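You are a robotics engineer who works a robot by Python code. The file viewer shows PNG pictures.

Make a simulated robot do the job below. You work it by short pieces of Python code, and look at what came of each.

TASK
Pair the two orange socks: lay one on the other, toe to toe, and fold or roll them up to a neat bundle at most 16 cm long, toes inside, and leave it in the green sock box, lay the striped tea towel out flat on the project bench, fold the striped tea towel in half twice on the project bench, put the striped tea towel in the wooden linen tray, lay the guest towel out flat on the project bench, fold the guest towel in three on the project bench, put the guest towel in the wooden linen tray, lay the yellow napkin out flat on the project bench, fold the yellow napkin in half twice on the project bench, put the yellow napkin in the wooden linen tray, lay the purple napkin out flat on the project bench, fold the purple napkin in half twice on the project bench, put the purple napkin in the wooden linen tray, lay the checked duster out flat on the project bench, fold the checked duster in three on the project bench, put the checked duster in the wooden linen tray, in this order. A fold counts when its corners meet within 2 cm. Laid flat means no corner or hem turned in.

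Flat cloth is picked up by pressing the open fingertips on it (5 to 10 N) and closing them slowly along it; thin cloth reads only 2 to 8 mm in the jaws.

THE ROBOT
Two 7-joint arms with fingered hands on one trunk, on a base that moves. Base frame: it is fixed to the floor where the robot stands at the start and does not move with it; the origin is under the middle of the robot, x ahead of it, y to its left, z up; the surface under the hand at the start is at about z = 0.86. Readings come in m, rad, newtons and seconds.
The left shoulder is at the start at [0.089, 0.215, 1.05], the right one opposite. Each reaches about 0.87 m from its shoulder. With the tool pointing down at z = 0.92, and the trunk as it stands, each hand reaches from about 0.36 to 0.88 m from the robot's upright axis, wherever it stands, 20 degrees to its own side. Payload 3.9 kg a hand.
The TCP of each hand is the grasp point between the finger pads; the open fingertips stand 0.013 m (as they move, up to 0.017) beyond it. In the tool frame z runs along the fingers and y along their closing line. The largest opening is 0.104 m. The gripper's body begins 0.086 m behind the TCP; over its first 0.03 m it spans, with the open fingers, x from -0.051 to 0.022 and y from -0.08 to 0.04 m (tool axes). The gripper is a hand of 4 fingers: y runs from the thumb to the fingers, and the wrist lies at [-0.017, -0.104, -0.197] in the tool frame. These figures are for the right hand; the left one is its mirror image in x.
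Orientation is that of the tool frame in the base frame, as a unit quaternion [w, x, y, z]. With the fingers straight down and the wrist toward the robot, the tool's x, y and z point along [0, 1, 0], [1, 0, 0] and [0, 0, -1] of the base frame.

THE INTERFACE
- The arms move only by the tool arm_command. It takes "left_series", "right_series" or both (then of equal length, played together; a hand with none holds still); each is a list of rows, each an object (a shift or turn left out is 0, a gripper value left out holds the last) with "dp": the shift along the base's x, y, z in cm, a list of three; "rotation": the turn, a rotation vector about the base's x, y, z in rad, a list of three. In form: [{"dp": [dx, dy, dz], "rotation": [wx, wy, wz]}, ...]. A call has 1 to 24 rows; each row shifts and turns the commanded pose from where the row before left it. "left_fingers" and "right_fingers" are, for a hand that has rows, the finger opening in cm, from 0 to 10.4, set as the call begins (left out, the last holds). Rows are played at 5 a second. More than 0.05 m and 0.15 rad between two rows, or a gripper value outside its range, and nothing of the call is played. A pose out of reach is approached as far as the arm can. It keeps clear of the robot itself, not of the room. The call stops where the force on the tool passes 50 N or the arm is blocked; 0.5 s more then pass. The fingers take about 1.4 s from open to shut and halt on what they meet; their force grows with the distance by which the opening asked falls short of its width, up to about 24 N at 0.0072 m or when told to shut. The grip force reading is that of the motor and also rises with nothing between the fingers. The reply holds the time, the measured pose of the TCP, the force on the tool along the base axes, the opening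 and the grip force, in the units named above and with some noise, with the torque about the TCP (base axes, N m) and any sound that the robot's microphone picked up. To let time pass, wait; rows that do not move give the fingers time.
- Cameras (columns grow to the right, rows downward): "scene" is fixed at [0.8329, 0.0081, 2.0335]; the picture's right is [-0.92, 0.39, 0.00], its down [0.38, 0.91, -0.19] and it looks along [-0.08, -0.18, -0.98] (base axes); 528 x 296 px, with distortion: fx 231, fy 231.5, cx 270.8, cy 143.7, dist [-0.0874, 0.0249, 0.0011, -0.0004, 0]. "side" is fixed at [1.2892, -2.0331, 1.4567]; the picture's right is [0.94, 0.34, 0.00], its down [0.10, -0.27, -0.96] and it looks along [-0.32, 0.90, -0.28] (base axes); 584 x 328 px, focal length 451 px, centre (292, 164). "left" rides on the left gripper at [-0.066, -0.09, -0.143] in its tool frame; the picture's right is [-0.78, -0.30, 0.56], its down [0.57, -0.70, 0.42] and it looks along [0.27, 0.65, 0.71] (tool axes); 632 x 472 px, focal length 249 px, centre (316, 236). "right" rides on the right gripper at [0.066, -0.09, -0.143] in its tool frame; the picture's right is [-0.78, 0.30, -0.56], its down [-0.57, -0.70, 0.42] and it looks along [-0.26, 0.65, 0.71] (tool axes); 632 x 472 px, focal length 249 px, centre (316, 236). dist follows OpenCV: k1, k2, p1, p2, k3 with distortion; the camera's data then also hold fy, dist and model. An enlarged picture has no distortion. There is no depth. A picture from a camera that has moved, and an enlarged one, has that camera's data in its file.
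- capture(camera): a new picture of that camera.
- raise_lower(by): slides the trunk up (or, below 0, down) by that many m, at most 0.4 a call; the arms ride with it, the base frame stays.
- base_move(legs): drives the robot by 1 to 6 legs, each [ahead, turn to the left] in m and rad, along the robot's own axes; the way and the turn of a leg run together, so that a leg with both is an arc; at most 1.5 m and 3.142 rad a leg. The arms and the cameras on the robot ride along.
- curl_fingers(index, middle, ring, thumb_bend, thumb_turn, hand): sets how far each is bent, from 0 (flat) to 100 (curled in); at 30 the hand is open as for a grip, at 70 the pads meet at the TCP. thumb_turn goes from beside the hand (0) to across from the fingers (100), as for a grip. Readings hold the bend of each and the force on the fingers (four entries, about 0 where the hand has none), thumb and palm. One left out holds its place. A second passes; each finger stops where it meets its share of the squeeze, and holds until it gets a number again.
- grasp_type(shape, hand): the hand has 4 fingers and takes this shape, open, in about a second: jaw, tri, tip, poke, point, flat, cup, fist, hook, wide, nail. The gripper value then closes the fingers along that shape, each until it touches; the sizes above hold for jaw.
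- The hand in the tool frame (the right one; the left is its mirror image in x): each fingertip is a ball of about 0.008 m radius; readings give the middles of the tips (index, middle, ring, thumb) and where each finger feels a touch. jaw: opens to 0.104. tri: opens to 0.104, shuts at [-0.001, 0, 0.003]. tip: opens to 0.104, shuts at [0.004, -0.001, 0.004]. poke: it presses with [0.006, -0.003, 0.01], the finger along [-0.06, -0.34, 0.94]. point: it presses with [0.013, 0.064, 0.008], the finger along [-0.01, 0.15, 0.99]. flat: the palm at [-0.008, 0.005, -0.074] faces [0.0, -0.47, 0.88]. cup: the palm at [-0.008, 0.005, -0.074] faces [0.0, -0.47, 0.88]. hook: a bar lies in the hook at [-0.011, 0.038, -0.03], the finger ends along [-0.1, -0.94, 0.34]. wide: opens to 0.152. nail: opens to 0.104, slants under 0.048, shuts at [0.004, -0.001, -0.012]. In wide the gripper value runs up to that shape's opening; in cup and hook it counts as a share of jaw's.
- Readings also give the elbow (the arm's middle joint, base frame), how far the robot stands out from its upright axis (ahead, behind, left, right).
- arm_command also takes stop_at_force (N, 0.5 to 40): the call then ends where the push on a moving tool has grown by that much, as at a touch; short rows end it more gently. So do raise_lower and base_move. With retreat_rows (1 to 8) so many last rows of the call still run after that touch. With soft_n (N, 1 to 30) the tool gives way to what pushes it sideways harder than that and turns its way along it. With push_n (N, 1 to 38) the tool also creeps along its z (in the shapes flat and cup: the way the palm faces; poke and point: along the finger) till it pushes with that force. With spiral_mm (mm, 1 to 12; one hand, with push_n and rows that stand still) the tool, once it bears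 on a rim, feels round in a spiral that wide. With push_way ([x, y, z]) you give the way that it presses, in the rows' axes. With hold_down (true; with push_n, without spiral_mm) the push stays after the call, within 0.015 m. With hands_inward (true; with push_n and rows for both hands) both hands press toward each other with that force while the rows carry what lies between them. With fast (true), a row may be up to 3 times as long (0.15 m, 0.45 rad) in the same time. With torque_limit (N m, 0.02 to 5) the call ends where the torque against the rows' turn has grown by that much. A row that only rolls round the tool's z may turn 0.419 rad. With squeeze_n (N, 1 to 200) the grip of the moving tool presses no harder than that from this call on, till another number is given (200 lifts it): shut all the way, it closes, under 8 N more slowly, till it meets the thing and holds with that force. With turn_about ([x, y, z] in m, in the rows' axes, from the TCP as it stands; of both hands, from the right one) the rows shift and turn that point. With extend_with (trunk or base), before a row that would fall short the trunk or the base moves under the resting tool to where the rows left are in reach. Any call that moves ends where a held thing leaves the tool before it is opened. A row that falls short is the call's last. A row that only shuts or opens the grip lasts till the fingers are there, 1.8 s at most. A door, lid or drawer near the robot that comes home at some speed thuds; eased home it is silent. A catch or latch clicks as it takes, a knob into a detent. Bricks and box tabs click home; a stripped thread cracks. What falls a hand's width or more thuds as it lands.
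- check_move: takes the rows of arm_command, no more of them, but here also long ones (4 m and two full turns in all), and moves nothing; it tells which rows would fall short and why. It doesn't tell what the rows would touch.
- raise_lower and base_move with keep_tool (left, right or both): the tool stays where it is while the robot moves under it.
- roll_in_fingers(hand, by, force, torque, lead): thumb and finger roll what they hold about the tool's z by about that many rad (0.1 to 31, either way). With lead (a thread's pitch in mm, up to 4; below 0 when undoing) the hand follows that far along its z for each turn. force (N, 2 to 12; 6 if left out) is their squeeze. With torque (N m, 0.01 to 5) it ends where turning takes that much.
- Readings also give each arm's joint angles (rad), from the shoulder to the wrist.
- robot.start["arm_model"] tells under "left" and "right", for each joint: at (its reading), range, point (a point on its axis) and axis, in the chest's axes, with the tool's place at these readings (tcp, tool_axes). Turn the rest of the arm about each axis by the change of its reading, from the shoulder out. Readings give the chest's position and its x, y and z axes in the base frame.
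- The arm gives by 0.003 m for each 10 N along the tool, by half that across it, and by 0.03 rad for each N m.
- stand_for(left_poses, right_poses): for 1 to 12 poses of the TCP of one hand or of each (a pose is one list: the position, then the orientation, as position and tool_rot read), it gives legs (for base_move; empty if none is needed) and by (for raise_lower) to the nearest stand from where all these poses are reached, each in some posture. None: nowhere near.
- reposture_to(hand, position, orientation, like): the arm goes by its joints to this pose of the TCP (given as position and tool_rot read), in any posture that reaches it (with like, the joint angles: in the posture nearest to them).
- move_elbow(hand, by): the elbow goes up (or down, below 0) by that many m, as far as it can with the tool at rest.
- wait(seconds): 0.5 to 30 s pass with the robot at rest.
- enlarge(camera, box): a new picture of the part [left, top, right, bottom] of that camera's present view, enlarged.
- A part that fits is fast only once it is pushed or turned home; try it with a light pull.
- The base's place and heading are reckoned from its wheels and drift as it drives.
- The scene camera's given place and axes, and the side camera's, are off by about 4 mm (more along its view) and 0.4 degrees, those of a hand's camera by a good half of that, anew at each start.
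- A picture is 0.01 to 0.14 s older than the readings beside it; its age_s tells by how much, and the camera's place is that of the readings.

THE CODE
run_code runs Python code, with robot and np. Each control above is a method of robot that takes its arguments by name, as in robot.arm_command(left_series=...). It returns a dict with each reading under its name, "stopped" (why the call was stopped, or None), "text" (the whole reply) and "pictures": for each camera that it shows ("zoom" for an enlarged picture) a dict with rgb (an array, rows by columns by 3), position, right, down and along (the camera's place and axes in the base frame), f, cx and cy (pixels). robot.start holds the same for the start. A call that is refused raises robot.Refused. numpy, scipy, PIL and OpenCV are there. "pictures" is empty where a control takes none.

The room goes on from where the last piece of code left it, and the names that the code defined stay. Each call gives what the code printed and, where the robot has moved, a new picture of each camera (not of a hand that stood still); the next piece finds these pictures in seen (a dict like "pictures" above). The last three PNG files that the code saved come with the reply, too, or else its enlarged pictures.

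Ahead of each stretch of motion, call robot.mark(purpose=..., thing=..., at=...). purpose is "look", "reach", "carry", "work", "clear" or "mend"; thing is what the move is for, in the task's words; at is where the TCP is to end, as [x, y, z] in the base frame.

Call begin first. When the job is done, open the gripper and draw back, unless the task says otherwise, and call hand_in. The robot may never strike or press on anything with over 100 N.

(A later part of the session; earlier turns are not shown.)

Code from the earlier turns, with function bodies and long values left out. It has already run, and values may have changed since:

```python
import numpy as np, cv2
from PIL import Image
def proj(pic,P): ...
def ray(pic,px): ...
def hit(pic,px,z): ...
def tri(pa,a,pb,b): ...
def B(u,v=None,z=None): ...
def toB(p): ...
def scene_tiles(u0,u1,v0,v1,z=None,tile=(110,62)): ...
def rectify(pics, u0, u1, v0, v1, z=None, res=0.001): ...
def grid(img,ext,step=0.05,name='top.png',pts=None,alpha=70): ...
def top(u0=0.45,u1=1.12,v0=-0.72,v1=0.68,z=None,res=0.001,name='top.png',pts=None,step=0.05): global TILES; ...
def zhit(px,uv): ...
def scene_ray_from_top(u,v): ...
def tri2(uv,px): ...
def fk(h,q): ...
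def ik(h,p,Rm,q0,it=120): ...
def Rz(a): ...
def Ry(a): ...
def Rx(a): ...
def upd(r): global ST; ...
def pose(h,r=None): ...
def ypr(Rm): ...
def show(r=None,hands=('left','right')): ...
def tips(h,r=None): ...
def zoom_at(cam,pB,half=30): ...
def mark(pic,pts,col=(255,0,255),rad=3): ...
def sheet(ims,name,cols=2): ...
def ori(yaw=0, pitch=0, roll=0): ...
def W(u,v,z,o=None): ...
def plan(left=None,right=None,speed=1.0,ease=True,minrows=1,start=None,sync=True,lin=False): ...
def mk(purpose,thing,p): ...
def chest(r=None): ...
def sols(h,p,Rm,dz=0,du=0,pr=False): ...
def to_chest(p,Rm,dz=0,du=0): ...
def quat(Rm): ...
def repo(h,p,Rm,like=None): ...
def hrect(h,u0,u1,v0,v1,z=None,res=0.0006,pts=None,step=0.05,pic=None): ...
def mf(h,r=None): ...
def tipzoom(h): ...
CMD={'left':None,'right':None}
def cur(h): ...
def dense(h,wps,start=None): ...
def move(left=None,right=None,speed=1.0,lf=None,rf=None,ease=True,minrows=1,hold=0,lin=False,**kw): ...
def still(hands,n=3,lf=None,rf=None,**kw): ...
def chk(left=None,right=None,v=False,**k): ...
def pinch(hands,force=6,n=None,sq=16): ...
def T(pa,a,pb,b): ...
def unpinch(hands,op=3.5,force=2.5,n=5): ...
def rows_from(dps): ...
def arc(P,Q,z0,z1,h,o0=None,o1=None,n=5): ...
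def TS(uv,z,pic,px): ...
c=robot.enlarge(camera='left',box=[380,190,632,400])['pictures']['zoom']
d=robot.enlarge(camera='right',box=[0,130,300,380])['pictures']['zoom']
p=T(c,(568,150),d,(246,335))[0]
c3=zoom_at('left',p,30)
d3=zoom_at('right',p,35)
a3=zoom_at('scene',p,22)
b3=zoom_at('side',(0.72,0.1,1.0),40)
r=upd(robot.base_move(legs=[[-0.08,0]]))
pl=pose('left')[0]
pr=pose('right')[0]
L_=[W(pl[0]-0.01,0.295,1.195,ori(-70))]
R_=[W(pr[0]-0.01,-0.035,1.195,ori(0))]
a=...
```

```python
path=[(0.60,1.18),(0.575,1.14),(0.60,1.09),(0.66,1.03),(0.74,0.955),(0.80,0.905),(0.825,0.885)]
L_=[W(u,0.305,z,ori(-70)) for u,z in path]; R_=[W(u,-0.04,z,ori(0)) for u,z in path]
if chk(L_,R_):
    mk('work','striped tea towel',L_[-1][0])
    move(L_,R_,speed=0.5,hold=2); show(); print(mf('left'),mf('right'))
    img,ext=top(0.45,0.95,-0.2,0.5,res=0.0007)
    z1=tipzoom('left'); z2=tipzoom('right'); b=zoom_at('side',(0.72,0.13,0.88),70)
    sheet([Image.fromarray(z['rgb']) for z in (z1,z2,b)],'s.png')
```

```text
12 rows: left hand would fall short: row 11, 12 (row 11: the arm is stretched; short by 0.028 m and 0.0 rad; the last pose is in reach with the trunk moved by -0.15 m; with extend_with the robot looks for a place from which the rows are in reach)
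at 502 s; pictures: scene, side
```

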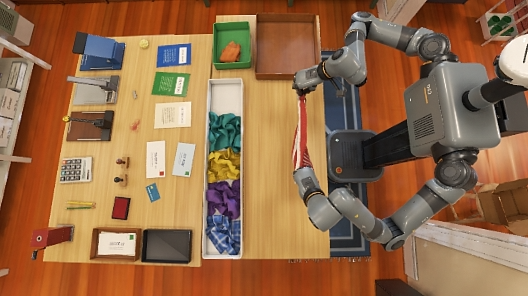

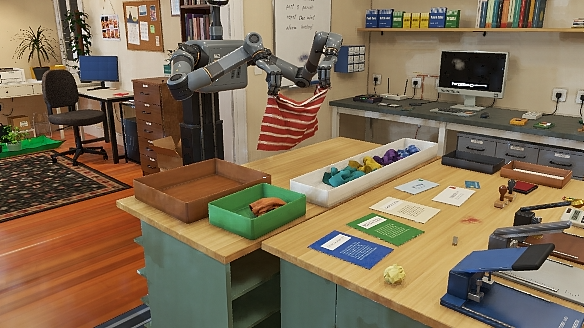

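```python
for o in [ori(-70),ori(-55,10),ori(-45,10)]:
    print(len(sols('left',np.array([0.82,0.305,0.88]),o,dz=-0.05)))
mk('work','striped tea towel',(0.82,0.305,0.885))
r=upd(robot.raise_lower(by=-0.05)); CMD['left']=CMD['right']=None; show()
path=[(0.58,1.145),(0.575,1.12),(0.605,1.08),(0.66,1.03),(0.74,0.955),(0.795,0.905),(0.82,0.885)]
oL=[ori(-70),ori(-70),ori(-70),ori(-66),ori(-60,4),ori(-54,8),ori(-50,10)]
L_=[W(u,0.305,z,o) for (u,z),o in zip(path,oL)]; R_=[W(u,-0.04,z,ori(0)) for u,z in path]
if chk(L_,R_):
    move(L_,R_,speed=0.5,hold=2); show(); print(mf('left'),mf('right'))
    img,ext=top(0.45,0.95,-0.2,0.5,res=0.0007)
    z1=tipzoom('left'); z2=tipzoom('right'); b=zoom_at('side',(0.72,0.13,0.88),70)
    sheet([Image.fromarray(z['rgb']) for z in (z1,z2,b)],'s.png')
```

```text
0
6
6
t 503.6 stopped None
 left  p [0.6407 0.2941 1.1492] ypr [-70.2  -0.2   0.1] F [-0.9 -0.4 -0.4] open 0.0001 gf 18.2 ff [0.1, 0.0, 0.0, 0.0, 0.0, 0.1] elb [0.34 0.49 1.14]
 right p [ 0.6405 -0.0348  1.1512] ypr [-0.3  0.1 -0.1] F [ 0.1 -0.3  0.5] open 0.0003 gf 17.9 ff [0.0, 0.0, 0.0, 0.0, 0.0, 0.0] elb [ 0.39 -0.32  1.17]
t 508.3 stopped None
 left  p [0.8201 0.3045 0.8874] ypr [-50.   -9.8  -0.2] F [0.4 0.2 0.3] open 0.0001 gf 18.3 ff [0.0, 0.0, 0.1, 0.0, 0.0, 0.0] elb [0.4  0.39 1.11]
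 right p [ 0.8175 -0.0398  0.8845] ypr [ 0.2  0.2 -0. ] F [0.2 0.5 0.8] open 0.0003 gf 18.5 ff [0.1, 0.0, 0.1, 0.0, 0.0, 0.1] elb [ 0.41 -0.23  1.11]
[ 0.2 -0.2  0. ] [ 0.2  0.3 -0. ]
at 508 s; pictures: scene, right, left, side, top.png, s.png
```

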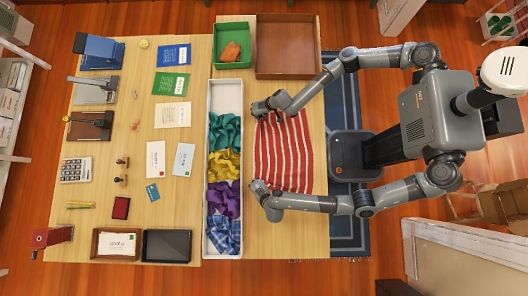

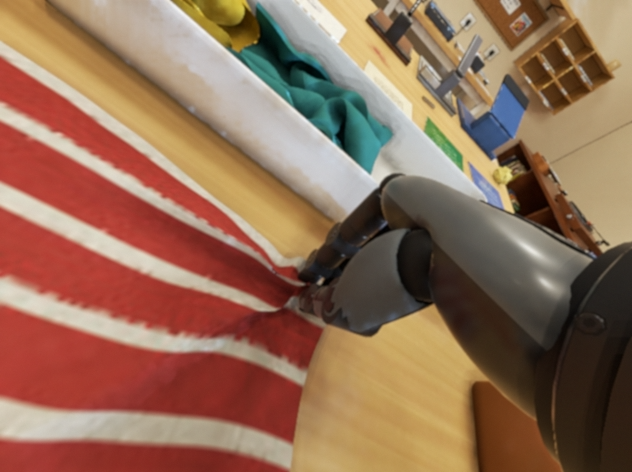

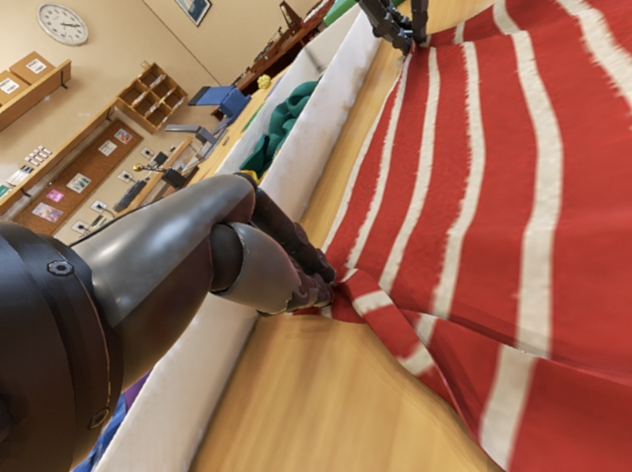

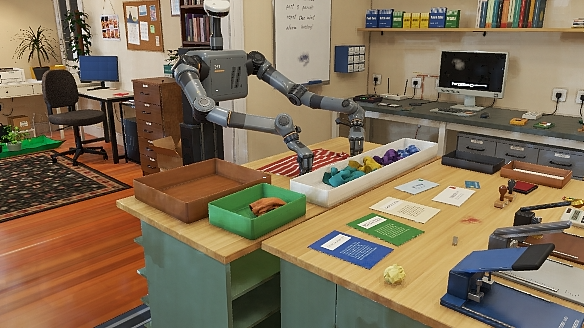

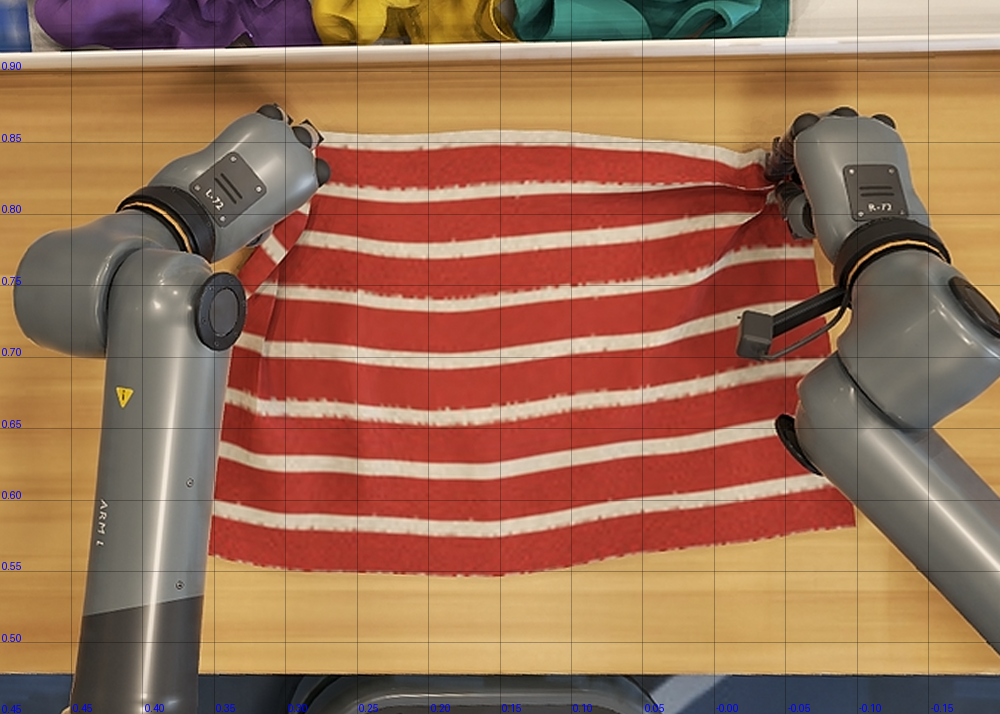

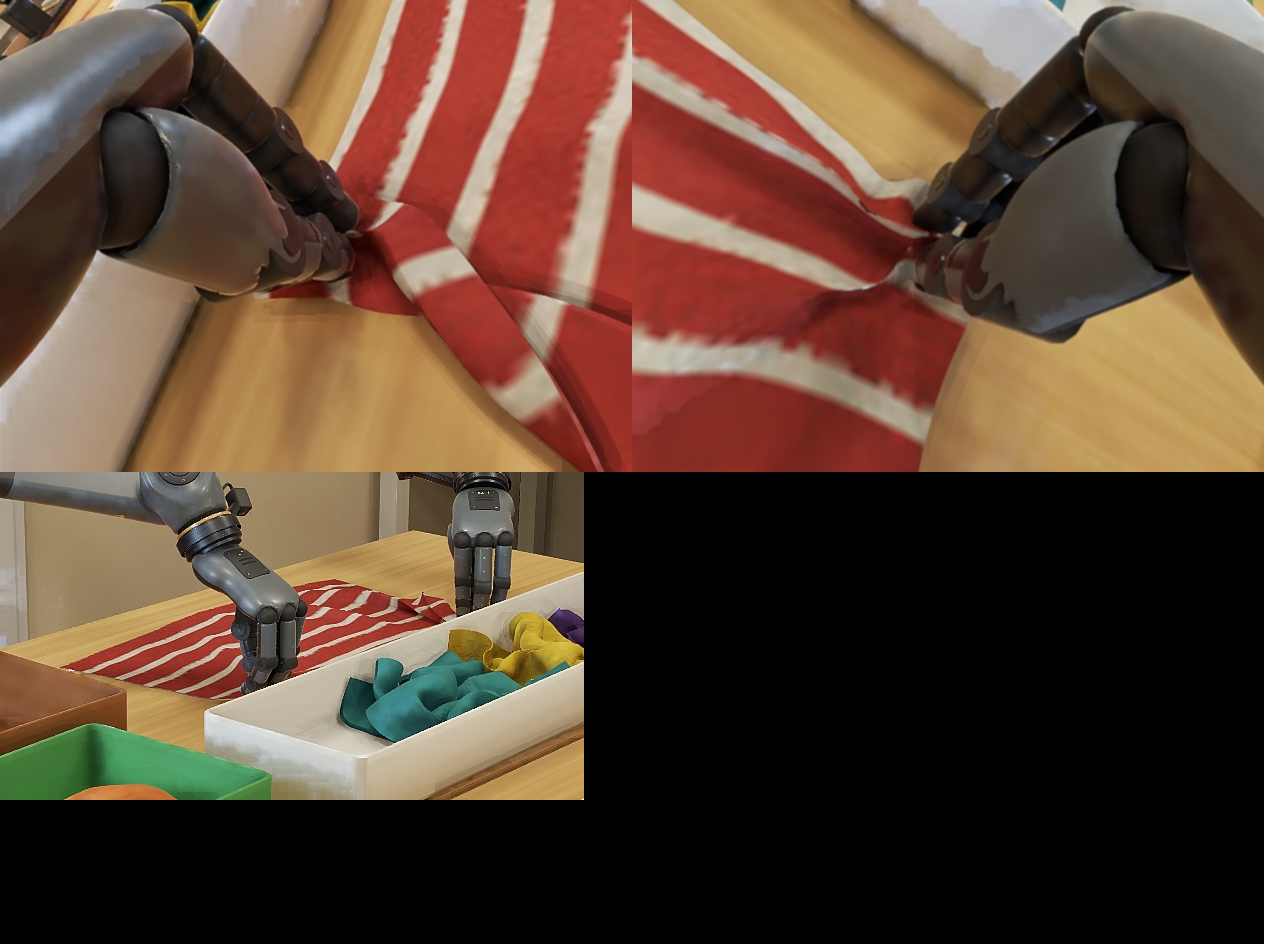

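```python
L_=[W(0.822,0.325,0.884,ori(-50,8))]; R_=[W(0.817,-0.058,0.878,ori(0))]
if chk(L_,R_):
    mk('work','striped tea towel',L_[-1][0])
    move(L_,R_,speed=0.3,hold=4,minrows=4); show(); print(mf('left'),mf('right'))
    z1=tipzoom('left'); z2=tipzoom('right'); b=zoom_at('side',(0.80,0.30,0.88),30); a=zoom_at('scene',(0.78,0.3,0.88),30)
    sheet([Image.fromarray(z['rgb']) for z in (z1,z2,b,a)],'s.png')
```

```text
t 510.1 stopped None
 left  p [0.8215 0.3241 0.8811] ypr [-49.8  -8.2  -0.1] F [-0.8 -2.6  0.3] open 0.0001 gf 17.9 ff [0.0, 0.1, 0.1, 0.0, 0.0, 0.1] elb [0.41 0.38 1.12]
 right p [ 0.8198 -0.0571  0.8787] ypr [ 0.  -0.2  0.3] F [-0.8  3.4  1.3] open 0.0003 gf 18.5 ff [0.0, 0.0, 0.1, 0.0, 0.0, 0.0] elb [ 0.4  -0.24  1.11]
[-0.6 -3.1  0.1] [0.2 3.5 0.3]
at 510 s; pictures: scene, right, left, side, s.png
```

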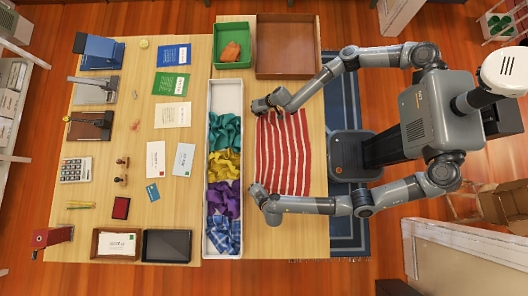

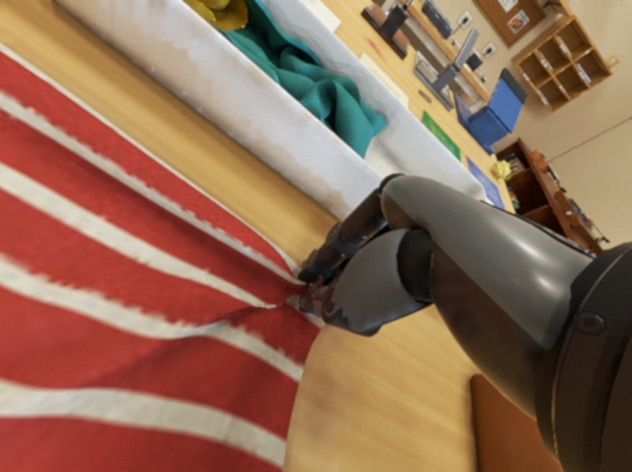

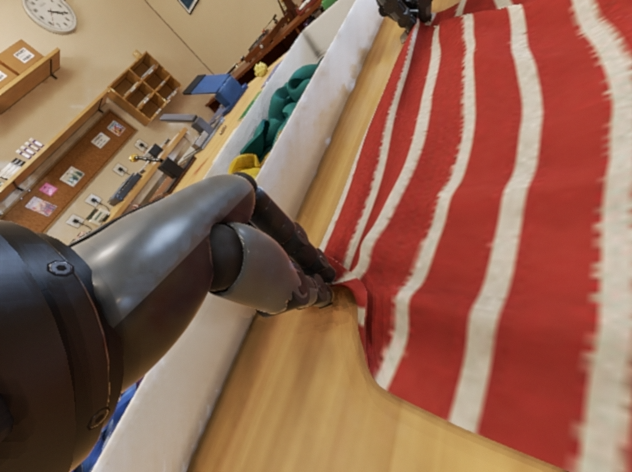

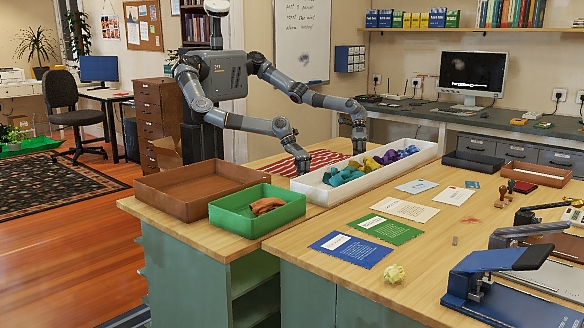

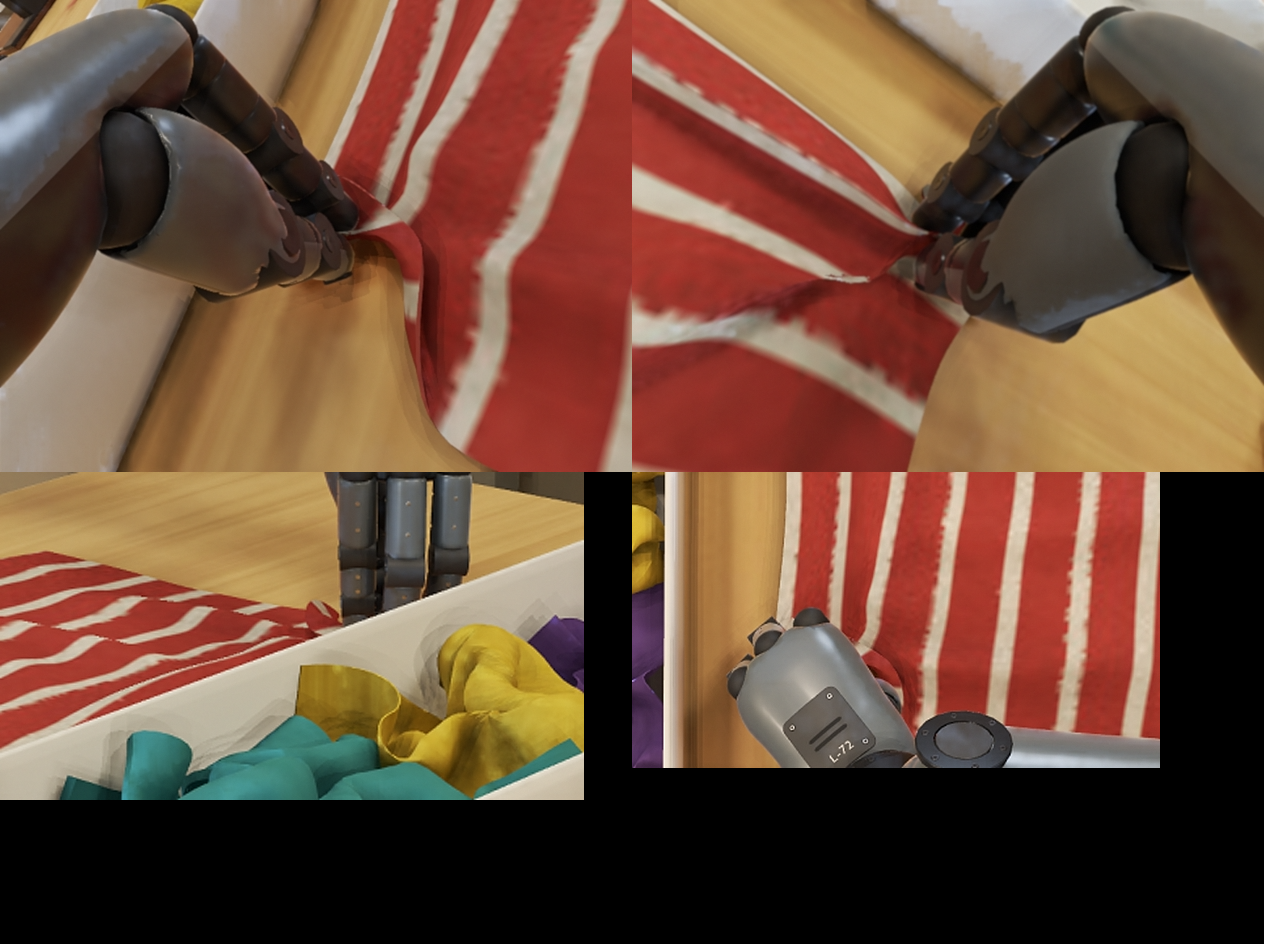

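```python
mk('clear','striped tea towel',(0.78,0.40,0.96))
move([W(0.818,0.326,0.880,ori(-50,8)),W(0.812,0.35,0.881,ori(-50,8)),W(0.805,0.385,0.895,ori(-45,6))],None,speed=0.3,lf=2.5,minrows=7)
z1=tipzoom('left')
unpinch(['right'],op=4.6,force=2.0,n=6)
z2=tipzoom('right')
L_=[W(0.77,0.42,0.95,ori(-30,2))]; R_=[W(0.812,-0.065,0.915),W(0.77,-0.12,0.96,ori(10))]
move(L_,R_,speed=0.8,hold=1); show()
img,ext=top(0.45,0.95,-0.2,0.5,res=0.0007)
c=zoom_at('left',(0.82,0.33,0.865),70); d=zoom_at('right',(0.82,-0.04,0.865),90)
sheet([Image.fromarray(z['rgb']) for z in (z1,z2,c,d)],'s.png')
```

```text
t 517.1 stopped None
 left  p [0.7705 0.4205 0.9493] ypr [-30.1  -2.1   0. ] F [ 0.  -0.1  0.8] open 0.0261 gf 0.0 ff [0.1, 0.0, 0.0, 0.0, 0.0, 0.0] elb [0.33 0.47 1.1 ]
 right p [ 0.7718 -0.1194  0.9591] ypr [ 9.8  0.2 -0. ] F [0.4 0.6 0.3] open 0.0451 gf 0.0 ff [0.0, 0.1, 0.0, 0.0, 0.1, 0.1] elb [ 0.37 -0.32  1.14]
at 517 s; pictures: scene, right, left, side, top.png, s.png
```

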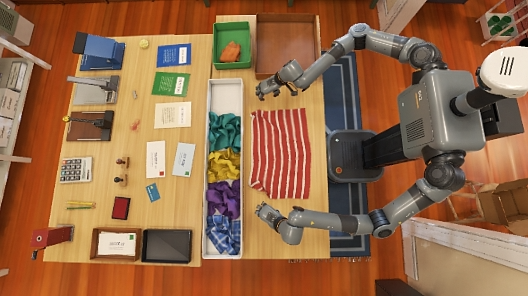

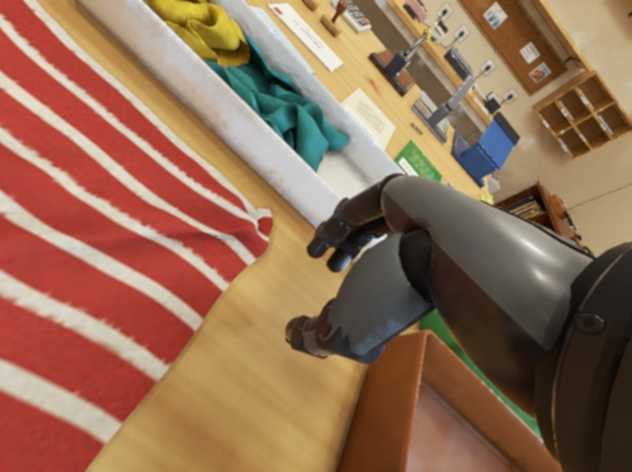

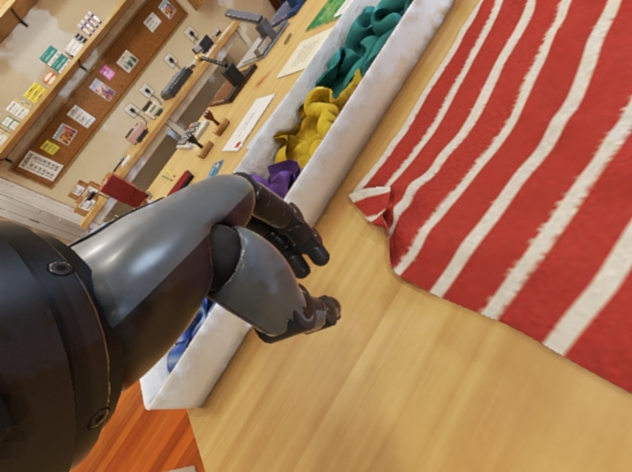

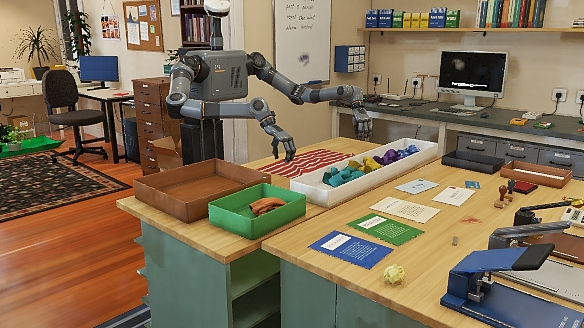

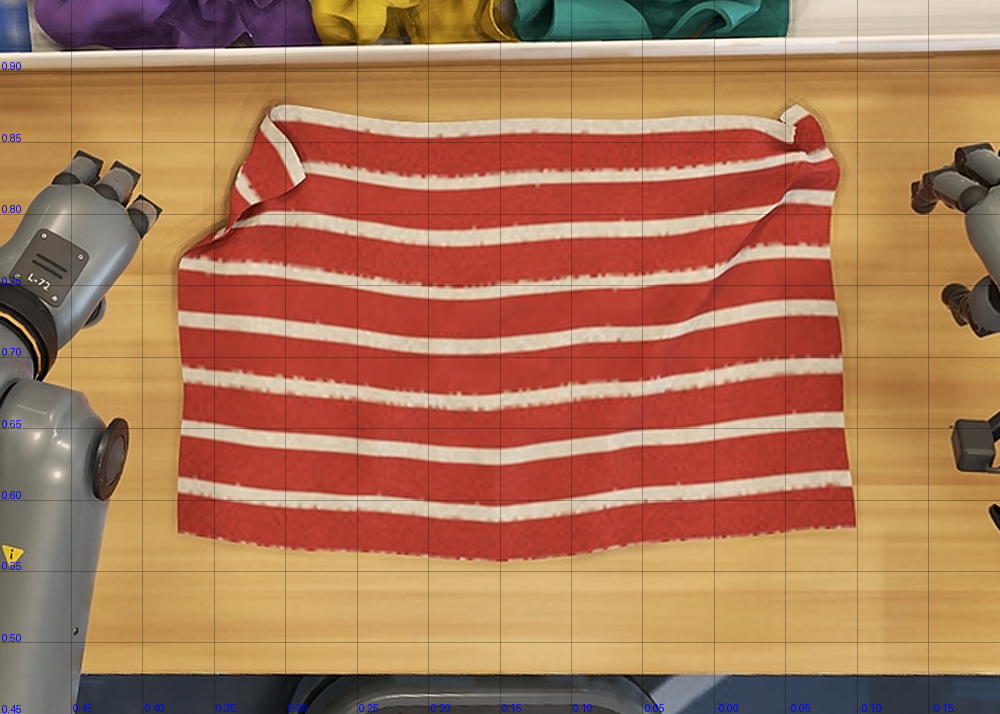

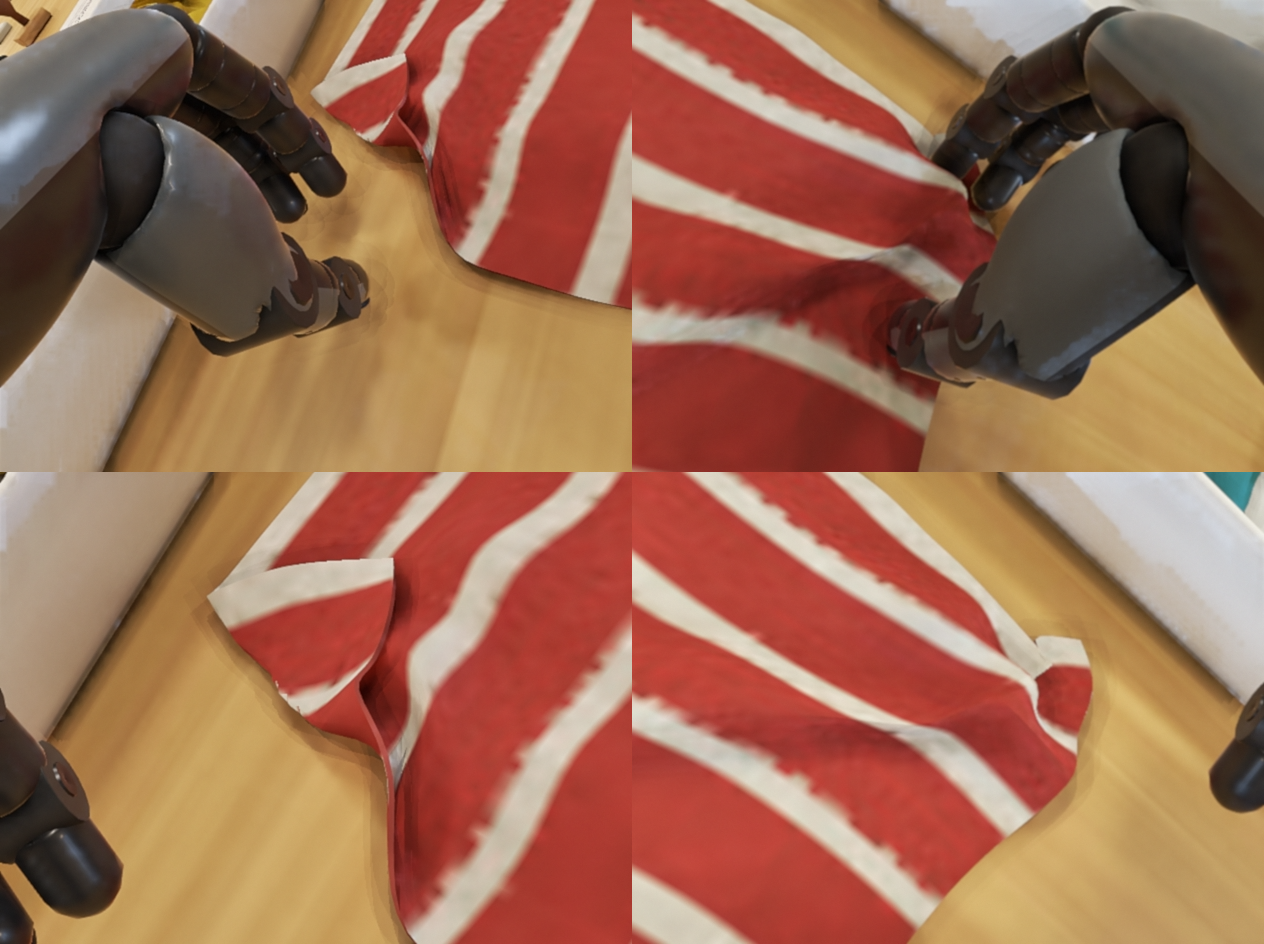

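```python
def stroke(h,wps,force=2.0,speed=0.35,**kw):
    a=(wps,None) if h=='left' else (None,wps)
    return move(*a,speed=speed,push_n=force,**kw)
L_=[W(0.785,0.31,0.935,ori(-12)),W(0.797,0.242,0.90,ori(0)),W(0.797,0.24,0.877)]
R_=[W(0.735,-0.02,0.93,ori(20)),W(0.72,0.038,0.90,ori(25)),W(0.72,0.04,0.877)]
if chk(L_,R_):
    mk('work','striped tea towel',(0.797,0.24,0.875))
    move(L_,R_,speed=0.8,lf=0.6,rf=0.6)
    still(['right'],3,push_n=6,hold_down=True)
    still(['left'],3,push_n=2); show()
    z=pose('left')[0][2]
    mk('work','striped tea towel',(0.85,0.385,z))
    stroke('left',[W(0.85,0.385,z)]); show()
    z1=tipzoom('left')
    img,ext=top(0.45,0.95,-0.2,0.5,res=0.0007)
    Image.fromarray(z1['rgb']).save('s.png')
```

```text
t 521.2 stopped None
 left  p [0.7979 0.2382 0.8744] ypr [-0.3  0.2  0.3] F [ 0.5 -0.7  0.2] open 0.0059 gf 0.1 ff [0.0, 0.1, 0.0, 0.0, 0.0, 0.1] elb [0.36 0.35 1.06]
 right p [0.7206 0.0394 0.8738] ypr [25.2 -0.4  0.1] F [ 2.4 -0.1  5.5] open 0.0068 gf 4.4 ff [0.0, 0.0, 0.0, 0.0, 0.1, 0.0] elb [ 0.38 -0.26  1.09]
t 523.6 stopped None
 left  p [0.8487 0.387  0.8739] ypr [-0.1  0.   0. ] F [-0.7 -0.9  0.5] open 0.0059 gf 0.1 ff [0.1, 0.0, 0.1, 0.0, 0.1, 0.1] elb [0.4  0.38 1.1 ]
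 right p [0.7197 0.0399 0.8723] ypr [25.2 -0.4  0.1] F [0.1 0.3 7. ] open 0.0038 gf 0.3 ff [0.0, 0.1, 0.1, 0.0, 0.1, 0.1] elb [ 0.38 -0.26  1.09]
at 524 s; pictures: scene, right, left, side, top.png, s.png
```

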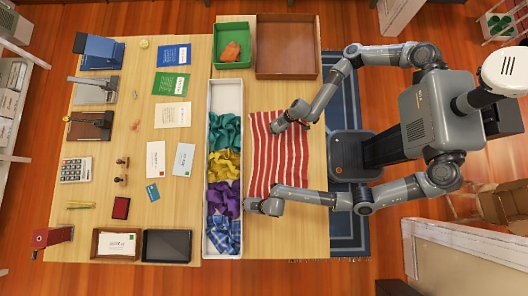

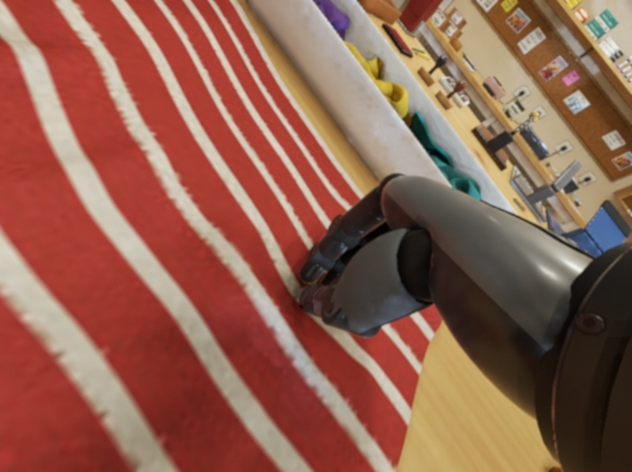

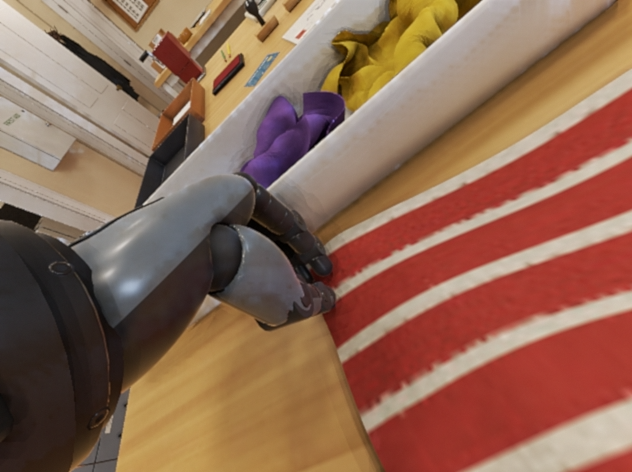

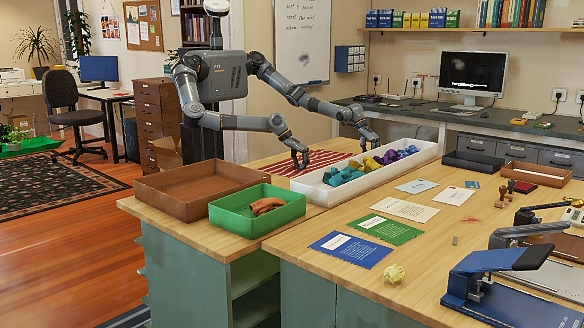

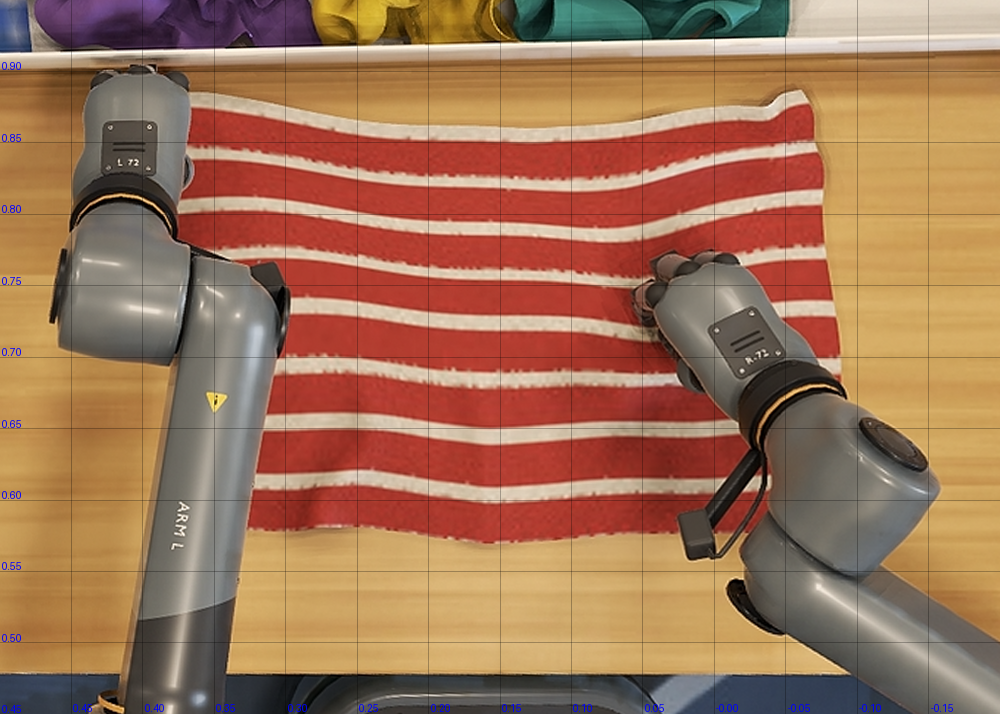

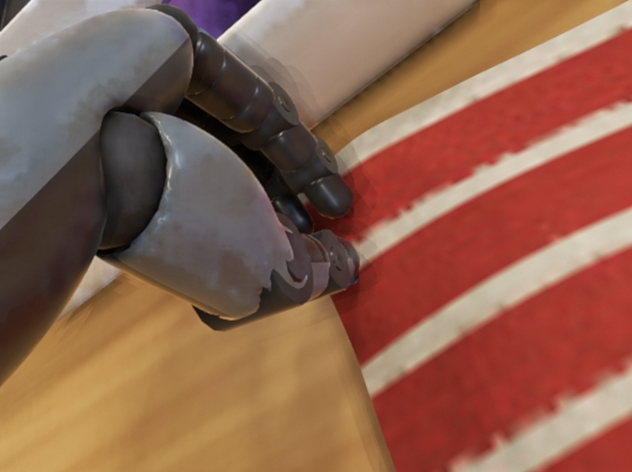

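```python
a=zoom_at('scene',(0.86,-0.05,0.865),16); c=zoom_at('left',(0.86,-0.05,0.865),30); d=zoom_at('right',(0.86,0.37,0.865),40); b=zoom_at('side',(0.72,0.1,0.87),60)
sheet([Image.fromarray(z['rgb']) for z in (a,c,d,b)],'s.png')
```

```text
at 524 s; pictures: s.png
```

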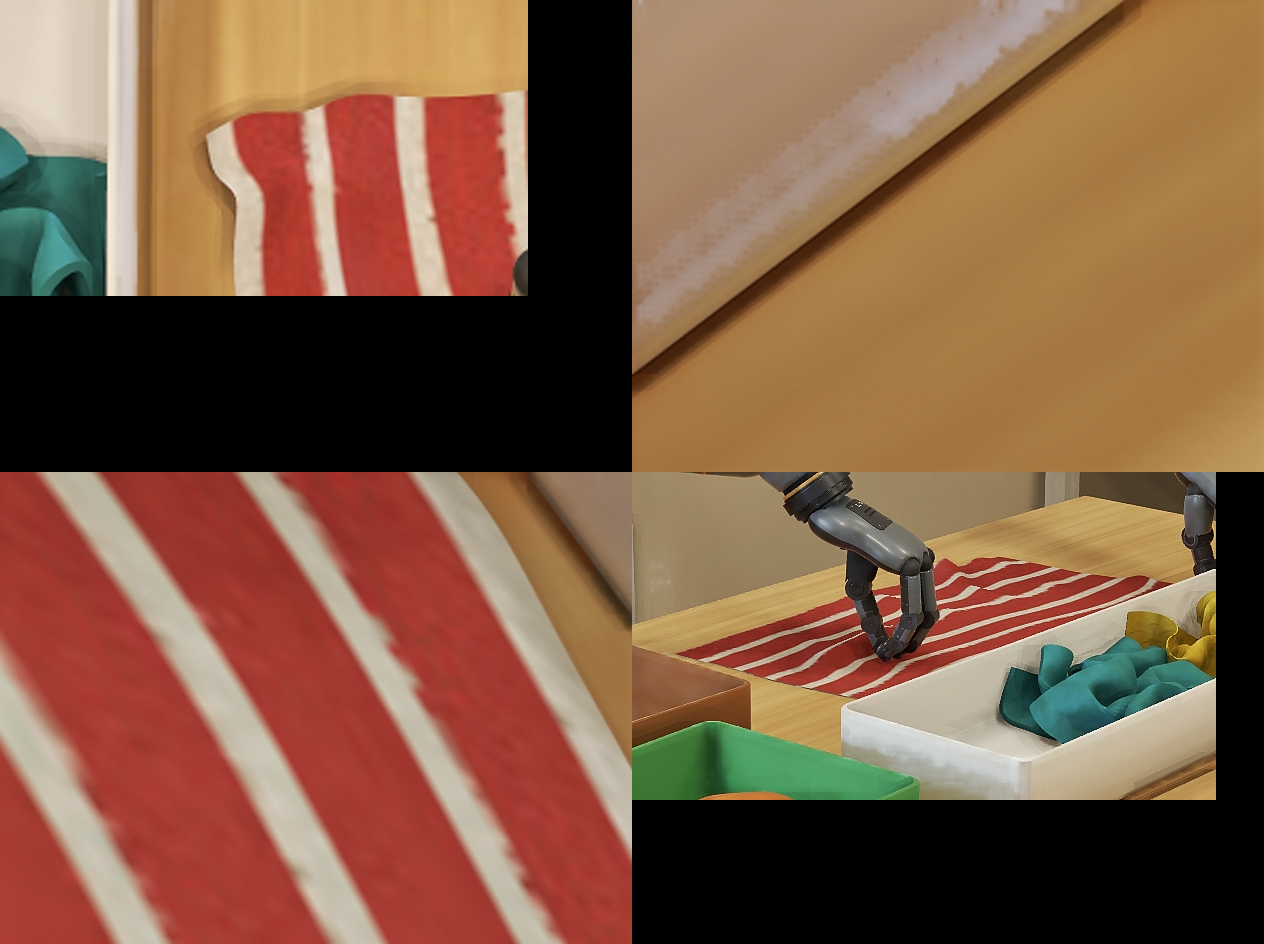

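```python
R_=[W(0.735,0.035,0.897,ori(22)),W(0.82,0.005,0.90,ori(5)),W(0.852,-0.005,0.888,ori(0)),W(0.853,-0.008,0.875)]
if chk(None,R_):
    mk('work','striped tea towel',(0.857,-0.085,0.875))
    still(['left'],2,push_n=6,hold_down=True)
    move(None,R_,speed=0.8)
    stroke('right',[W(0.857,-0.085,0.8735)],force=2.0,speed=0.3); show()
    mk('clear','striped tea towel',(0.76,0.45,0.96))
    move([W(0.842,0.392,0.91),W(0.76,0.45,0.96,ori(-5))],[W(0.85,-0.09,0.91),W(0.76,-0.13,0.96,ori(0))],speed=0.8,lf=4.6,rf=4.6,hold=3); show()
    img,ext=top(0.45,0.95,-0.2,0.5,res=0.0006)
    b=zoom_at('side',(0.72,0.13,0.87),60); Image.fromarray(b['rgb']).save('s.png')
```

```text
STOPPED: stopped in row 3 (right hand): the held thing left the tool; the commanded pose is now the measured one
t 528.8 stopped None
 left  p [0.8497 0.3847 0.8731] ypr [-0.1 -0.4  0. ] F [ 0.2 -2.5  5.2] open 0.0074 gf 0.0 ff [0.0, 0.0, 0.0, 0.0, 0.0, 0.0] elb [0.4  0.38 1.11]
 right p [ 0.8573 -0.0815  0.8731] ypr [22.6 -0.2  0.4] F [-2.   2.4  3.7] open 0.0063 gf 0.1 ff [0.0, 0.0, 1.7, 0.2, 0.0, 0.0] elb [ 0.43 -0.2   1.15]
t 530.9 stopped None
 left  p [0.7587 0.4515 0.9571] ypr [-4.7  0.5 -0.1] F [-0.2 -0.2 -0.6] open 0.0469 gf 0.1 ff [0.0, 0.0, 0.0, 0.0, 0.0, 0.0] elb [0.31 0.47 1.09]
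 right p [ 0.7603 -0.1313  0.9594] ypr [ 0.1  0.3 -0.1] F [-0.3 -0.6  0. ] open 0.047 gf 0.1 ff [0.1, 0.0, 0.0, 0.1, 0.0, 0.0] elb [ 0.36 -0.33  1.14]
at 531 s; pictures: scene, right, left, side, top.png, s.png
```

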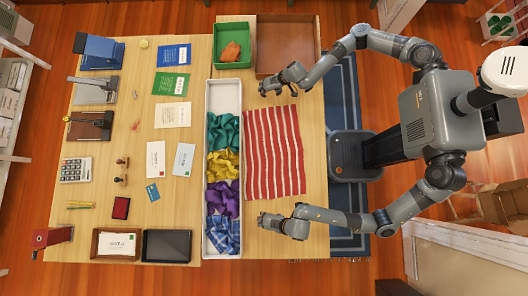

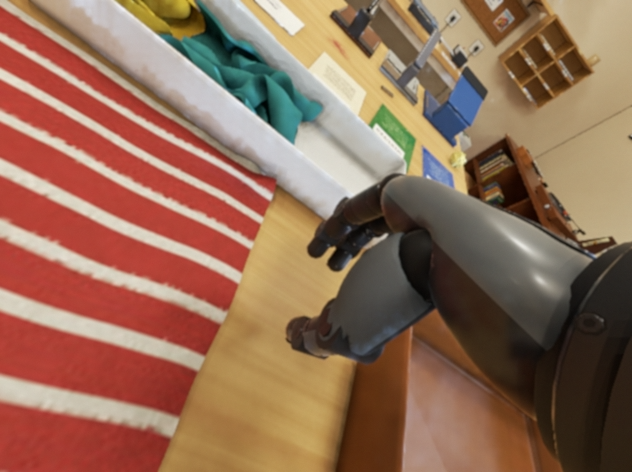

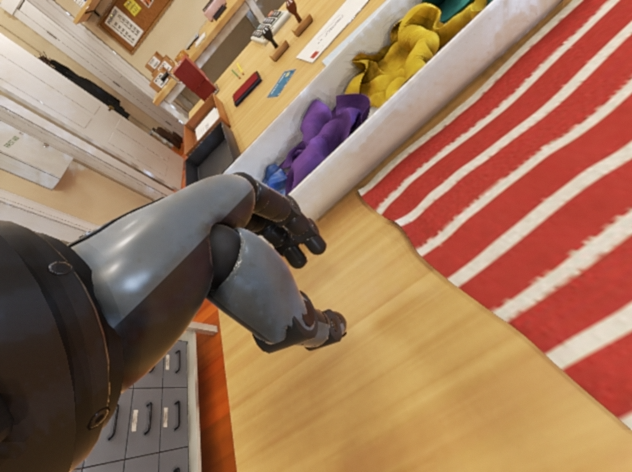

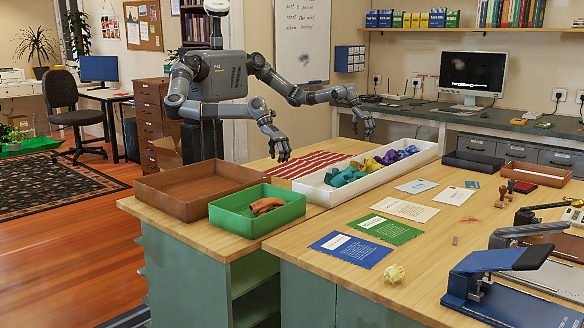

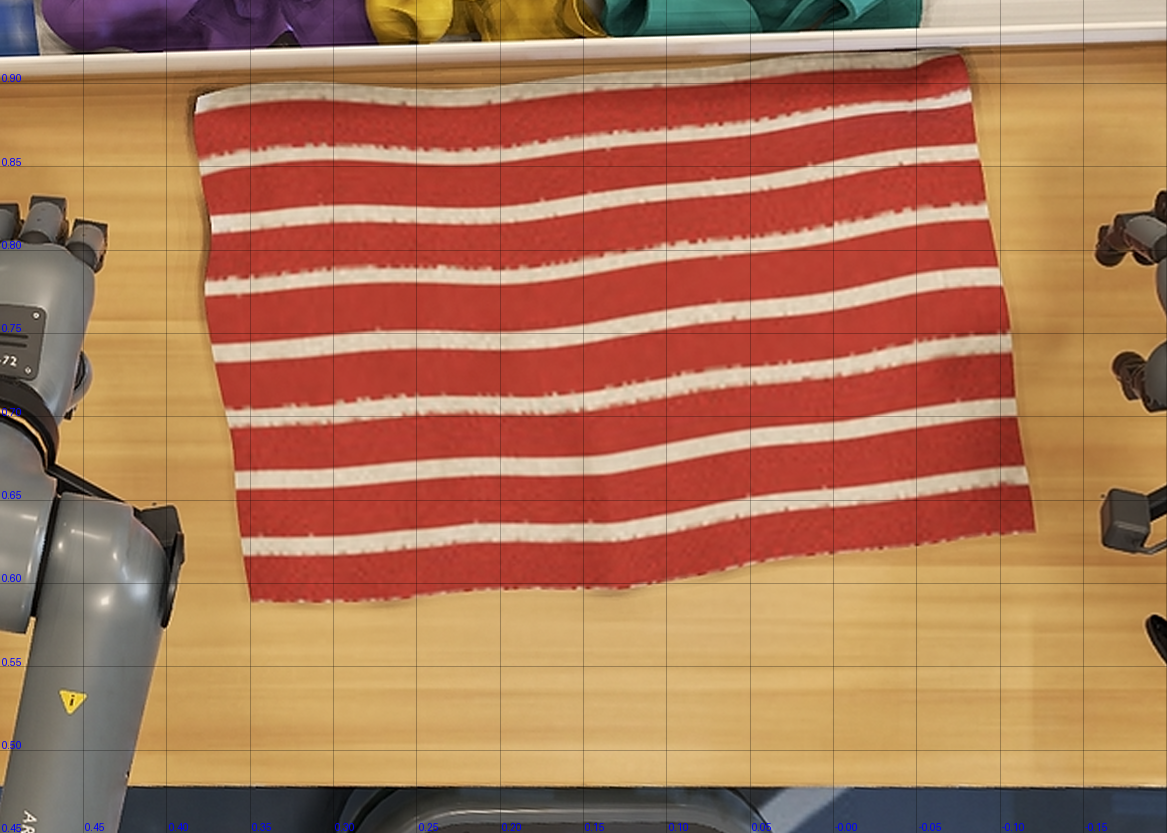

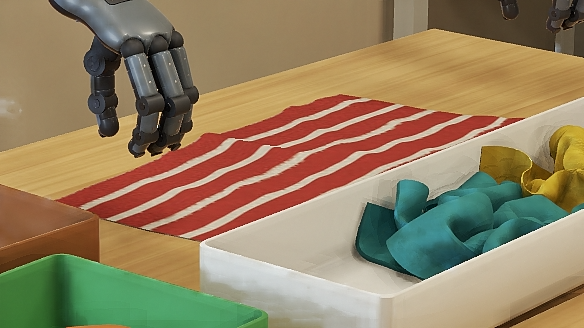

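```python
class Halt(Exception): pass
_move0=move
def move(*a,ok=False,**k):
    r=_move0(*a,**k)
    if r['stopped'] and not ok and 'stop_at_force' not in k:
        show(); raise Halt(r['stopped'])
    return r
a=zoom_at('scene',(0.90,-0.04,0.865),16); c=zoom_at('right',(0.905,-0.05,0.865),45); d=zoom_at('left',(0.88,0.35,0.865),45)
sheet([Image.fromarray(z['rgb']) for z in (a,c,d)],'s.png')
img,ext=top()
```

```text
at 531 s; pictures: s.png, top.png
```

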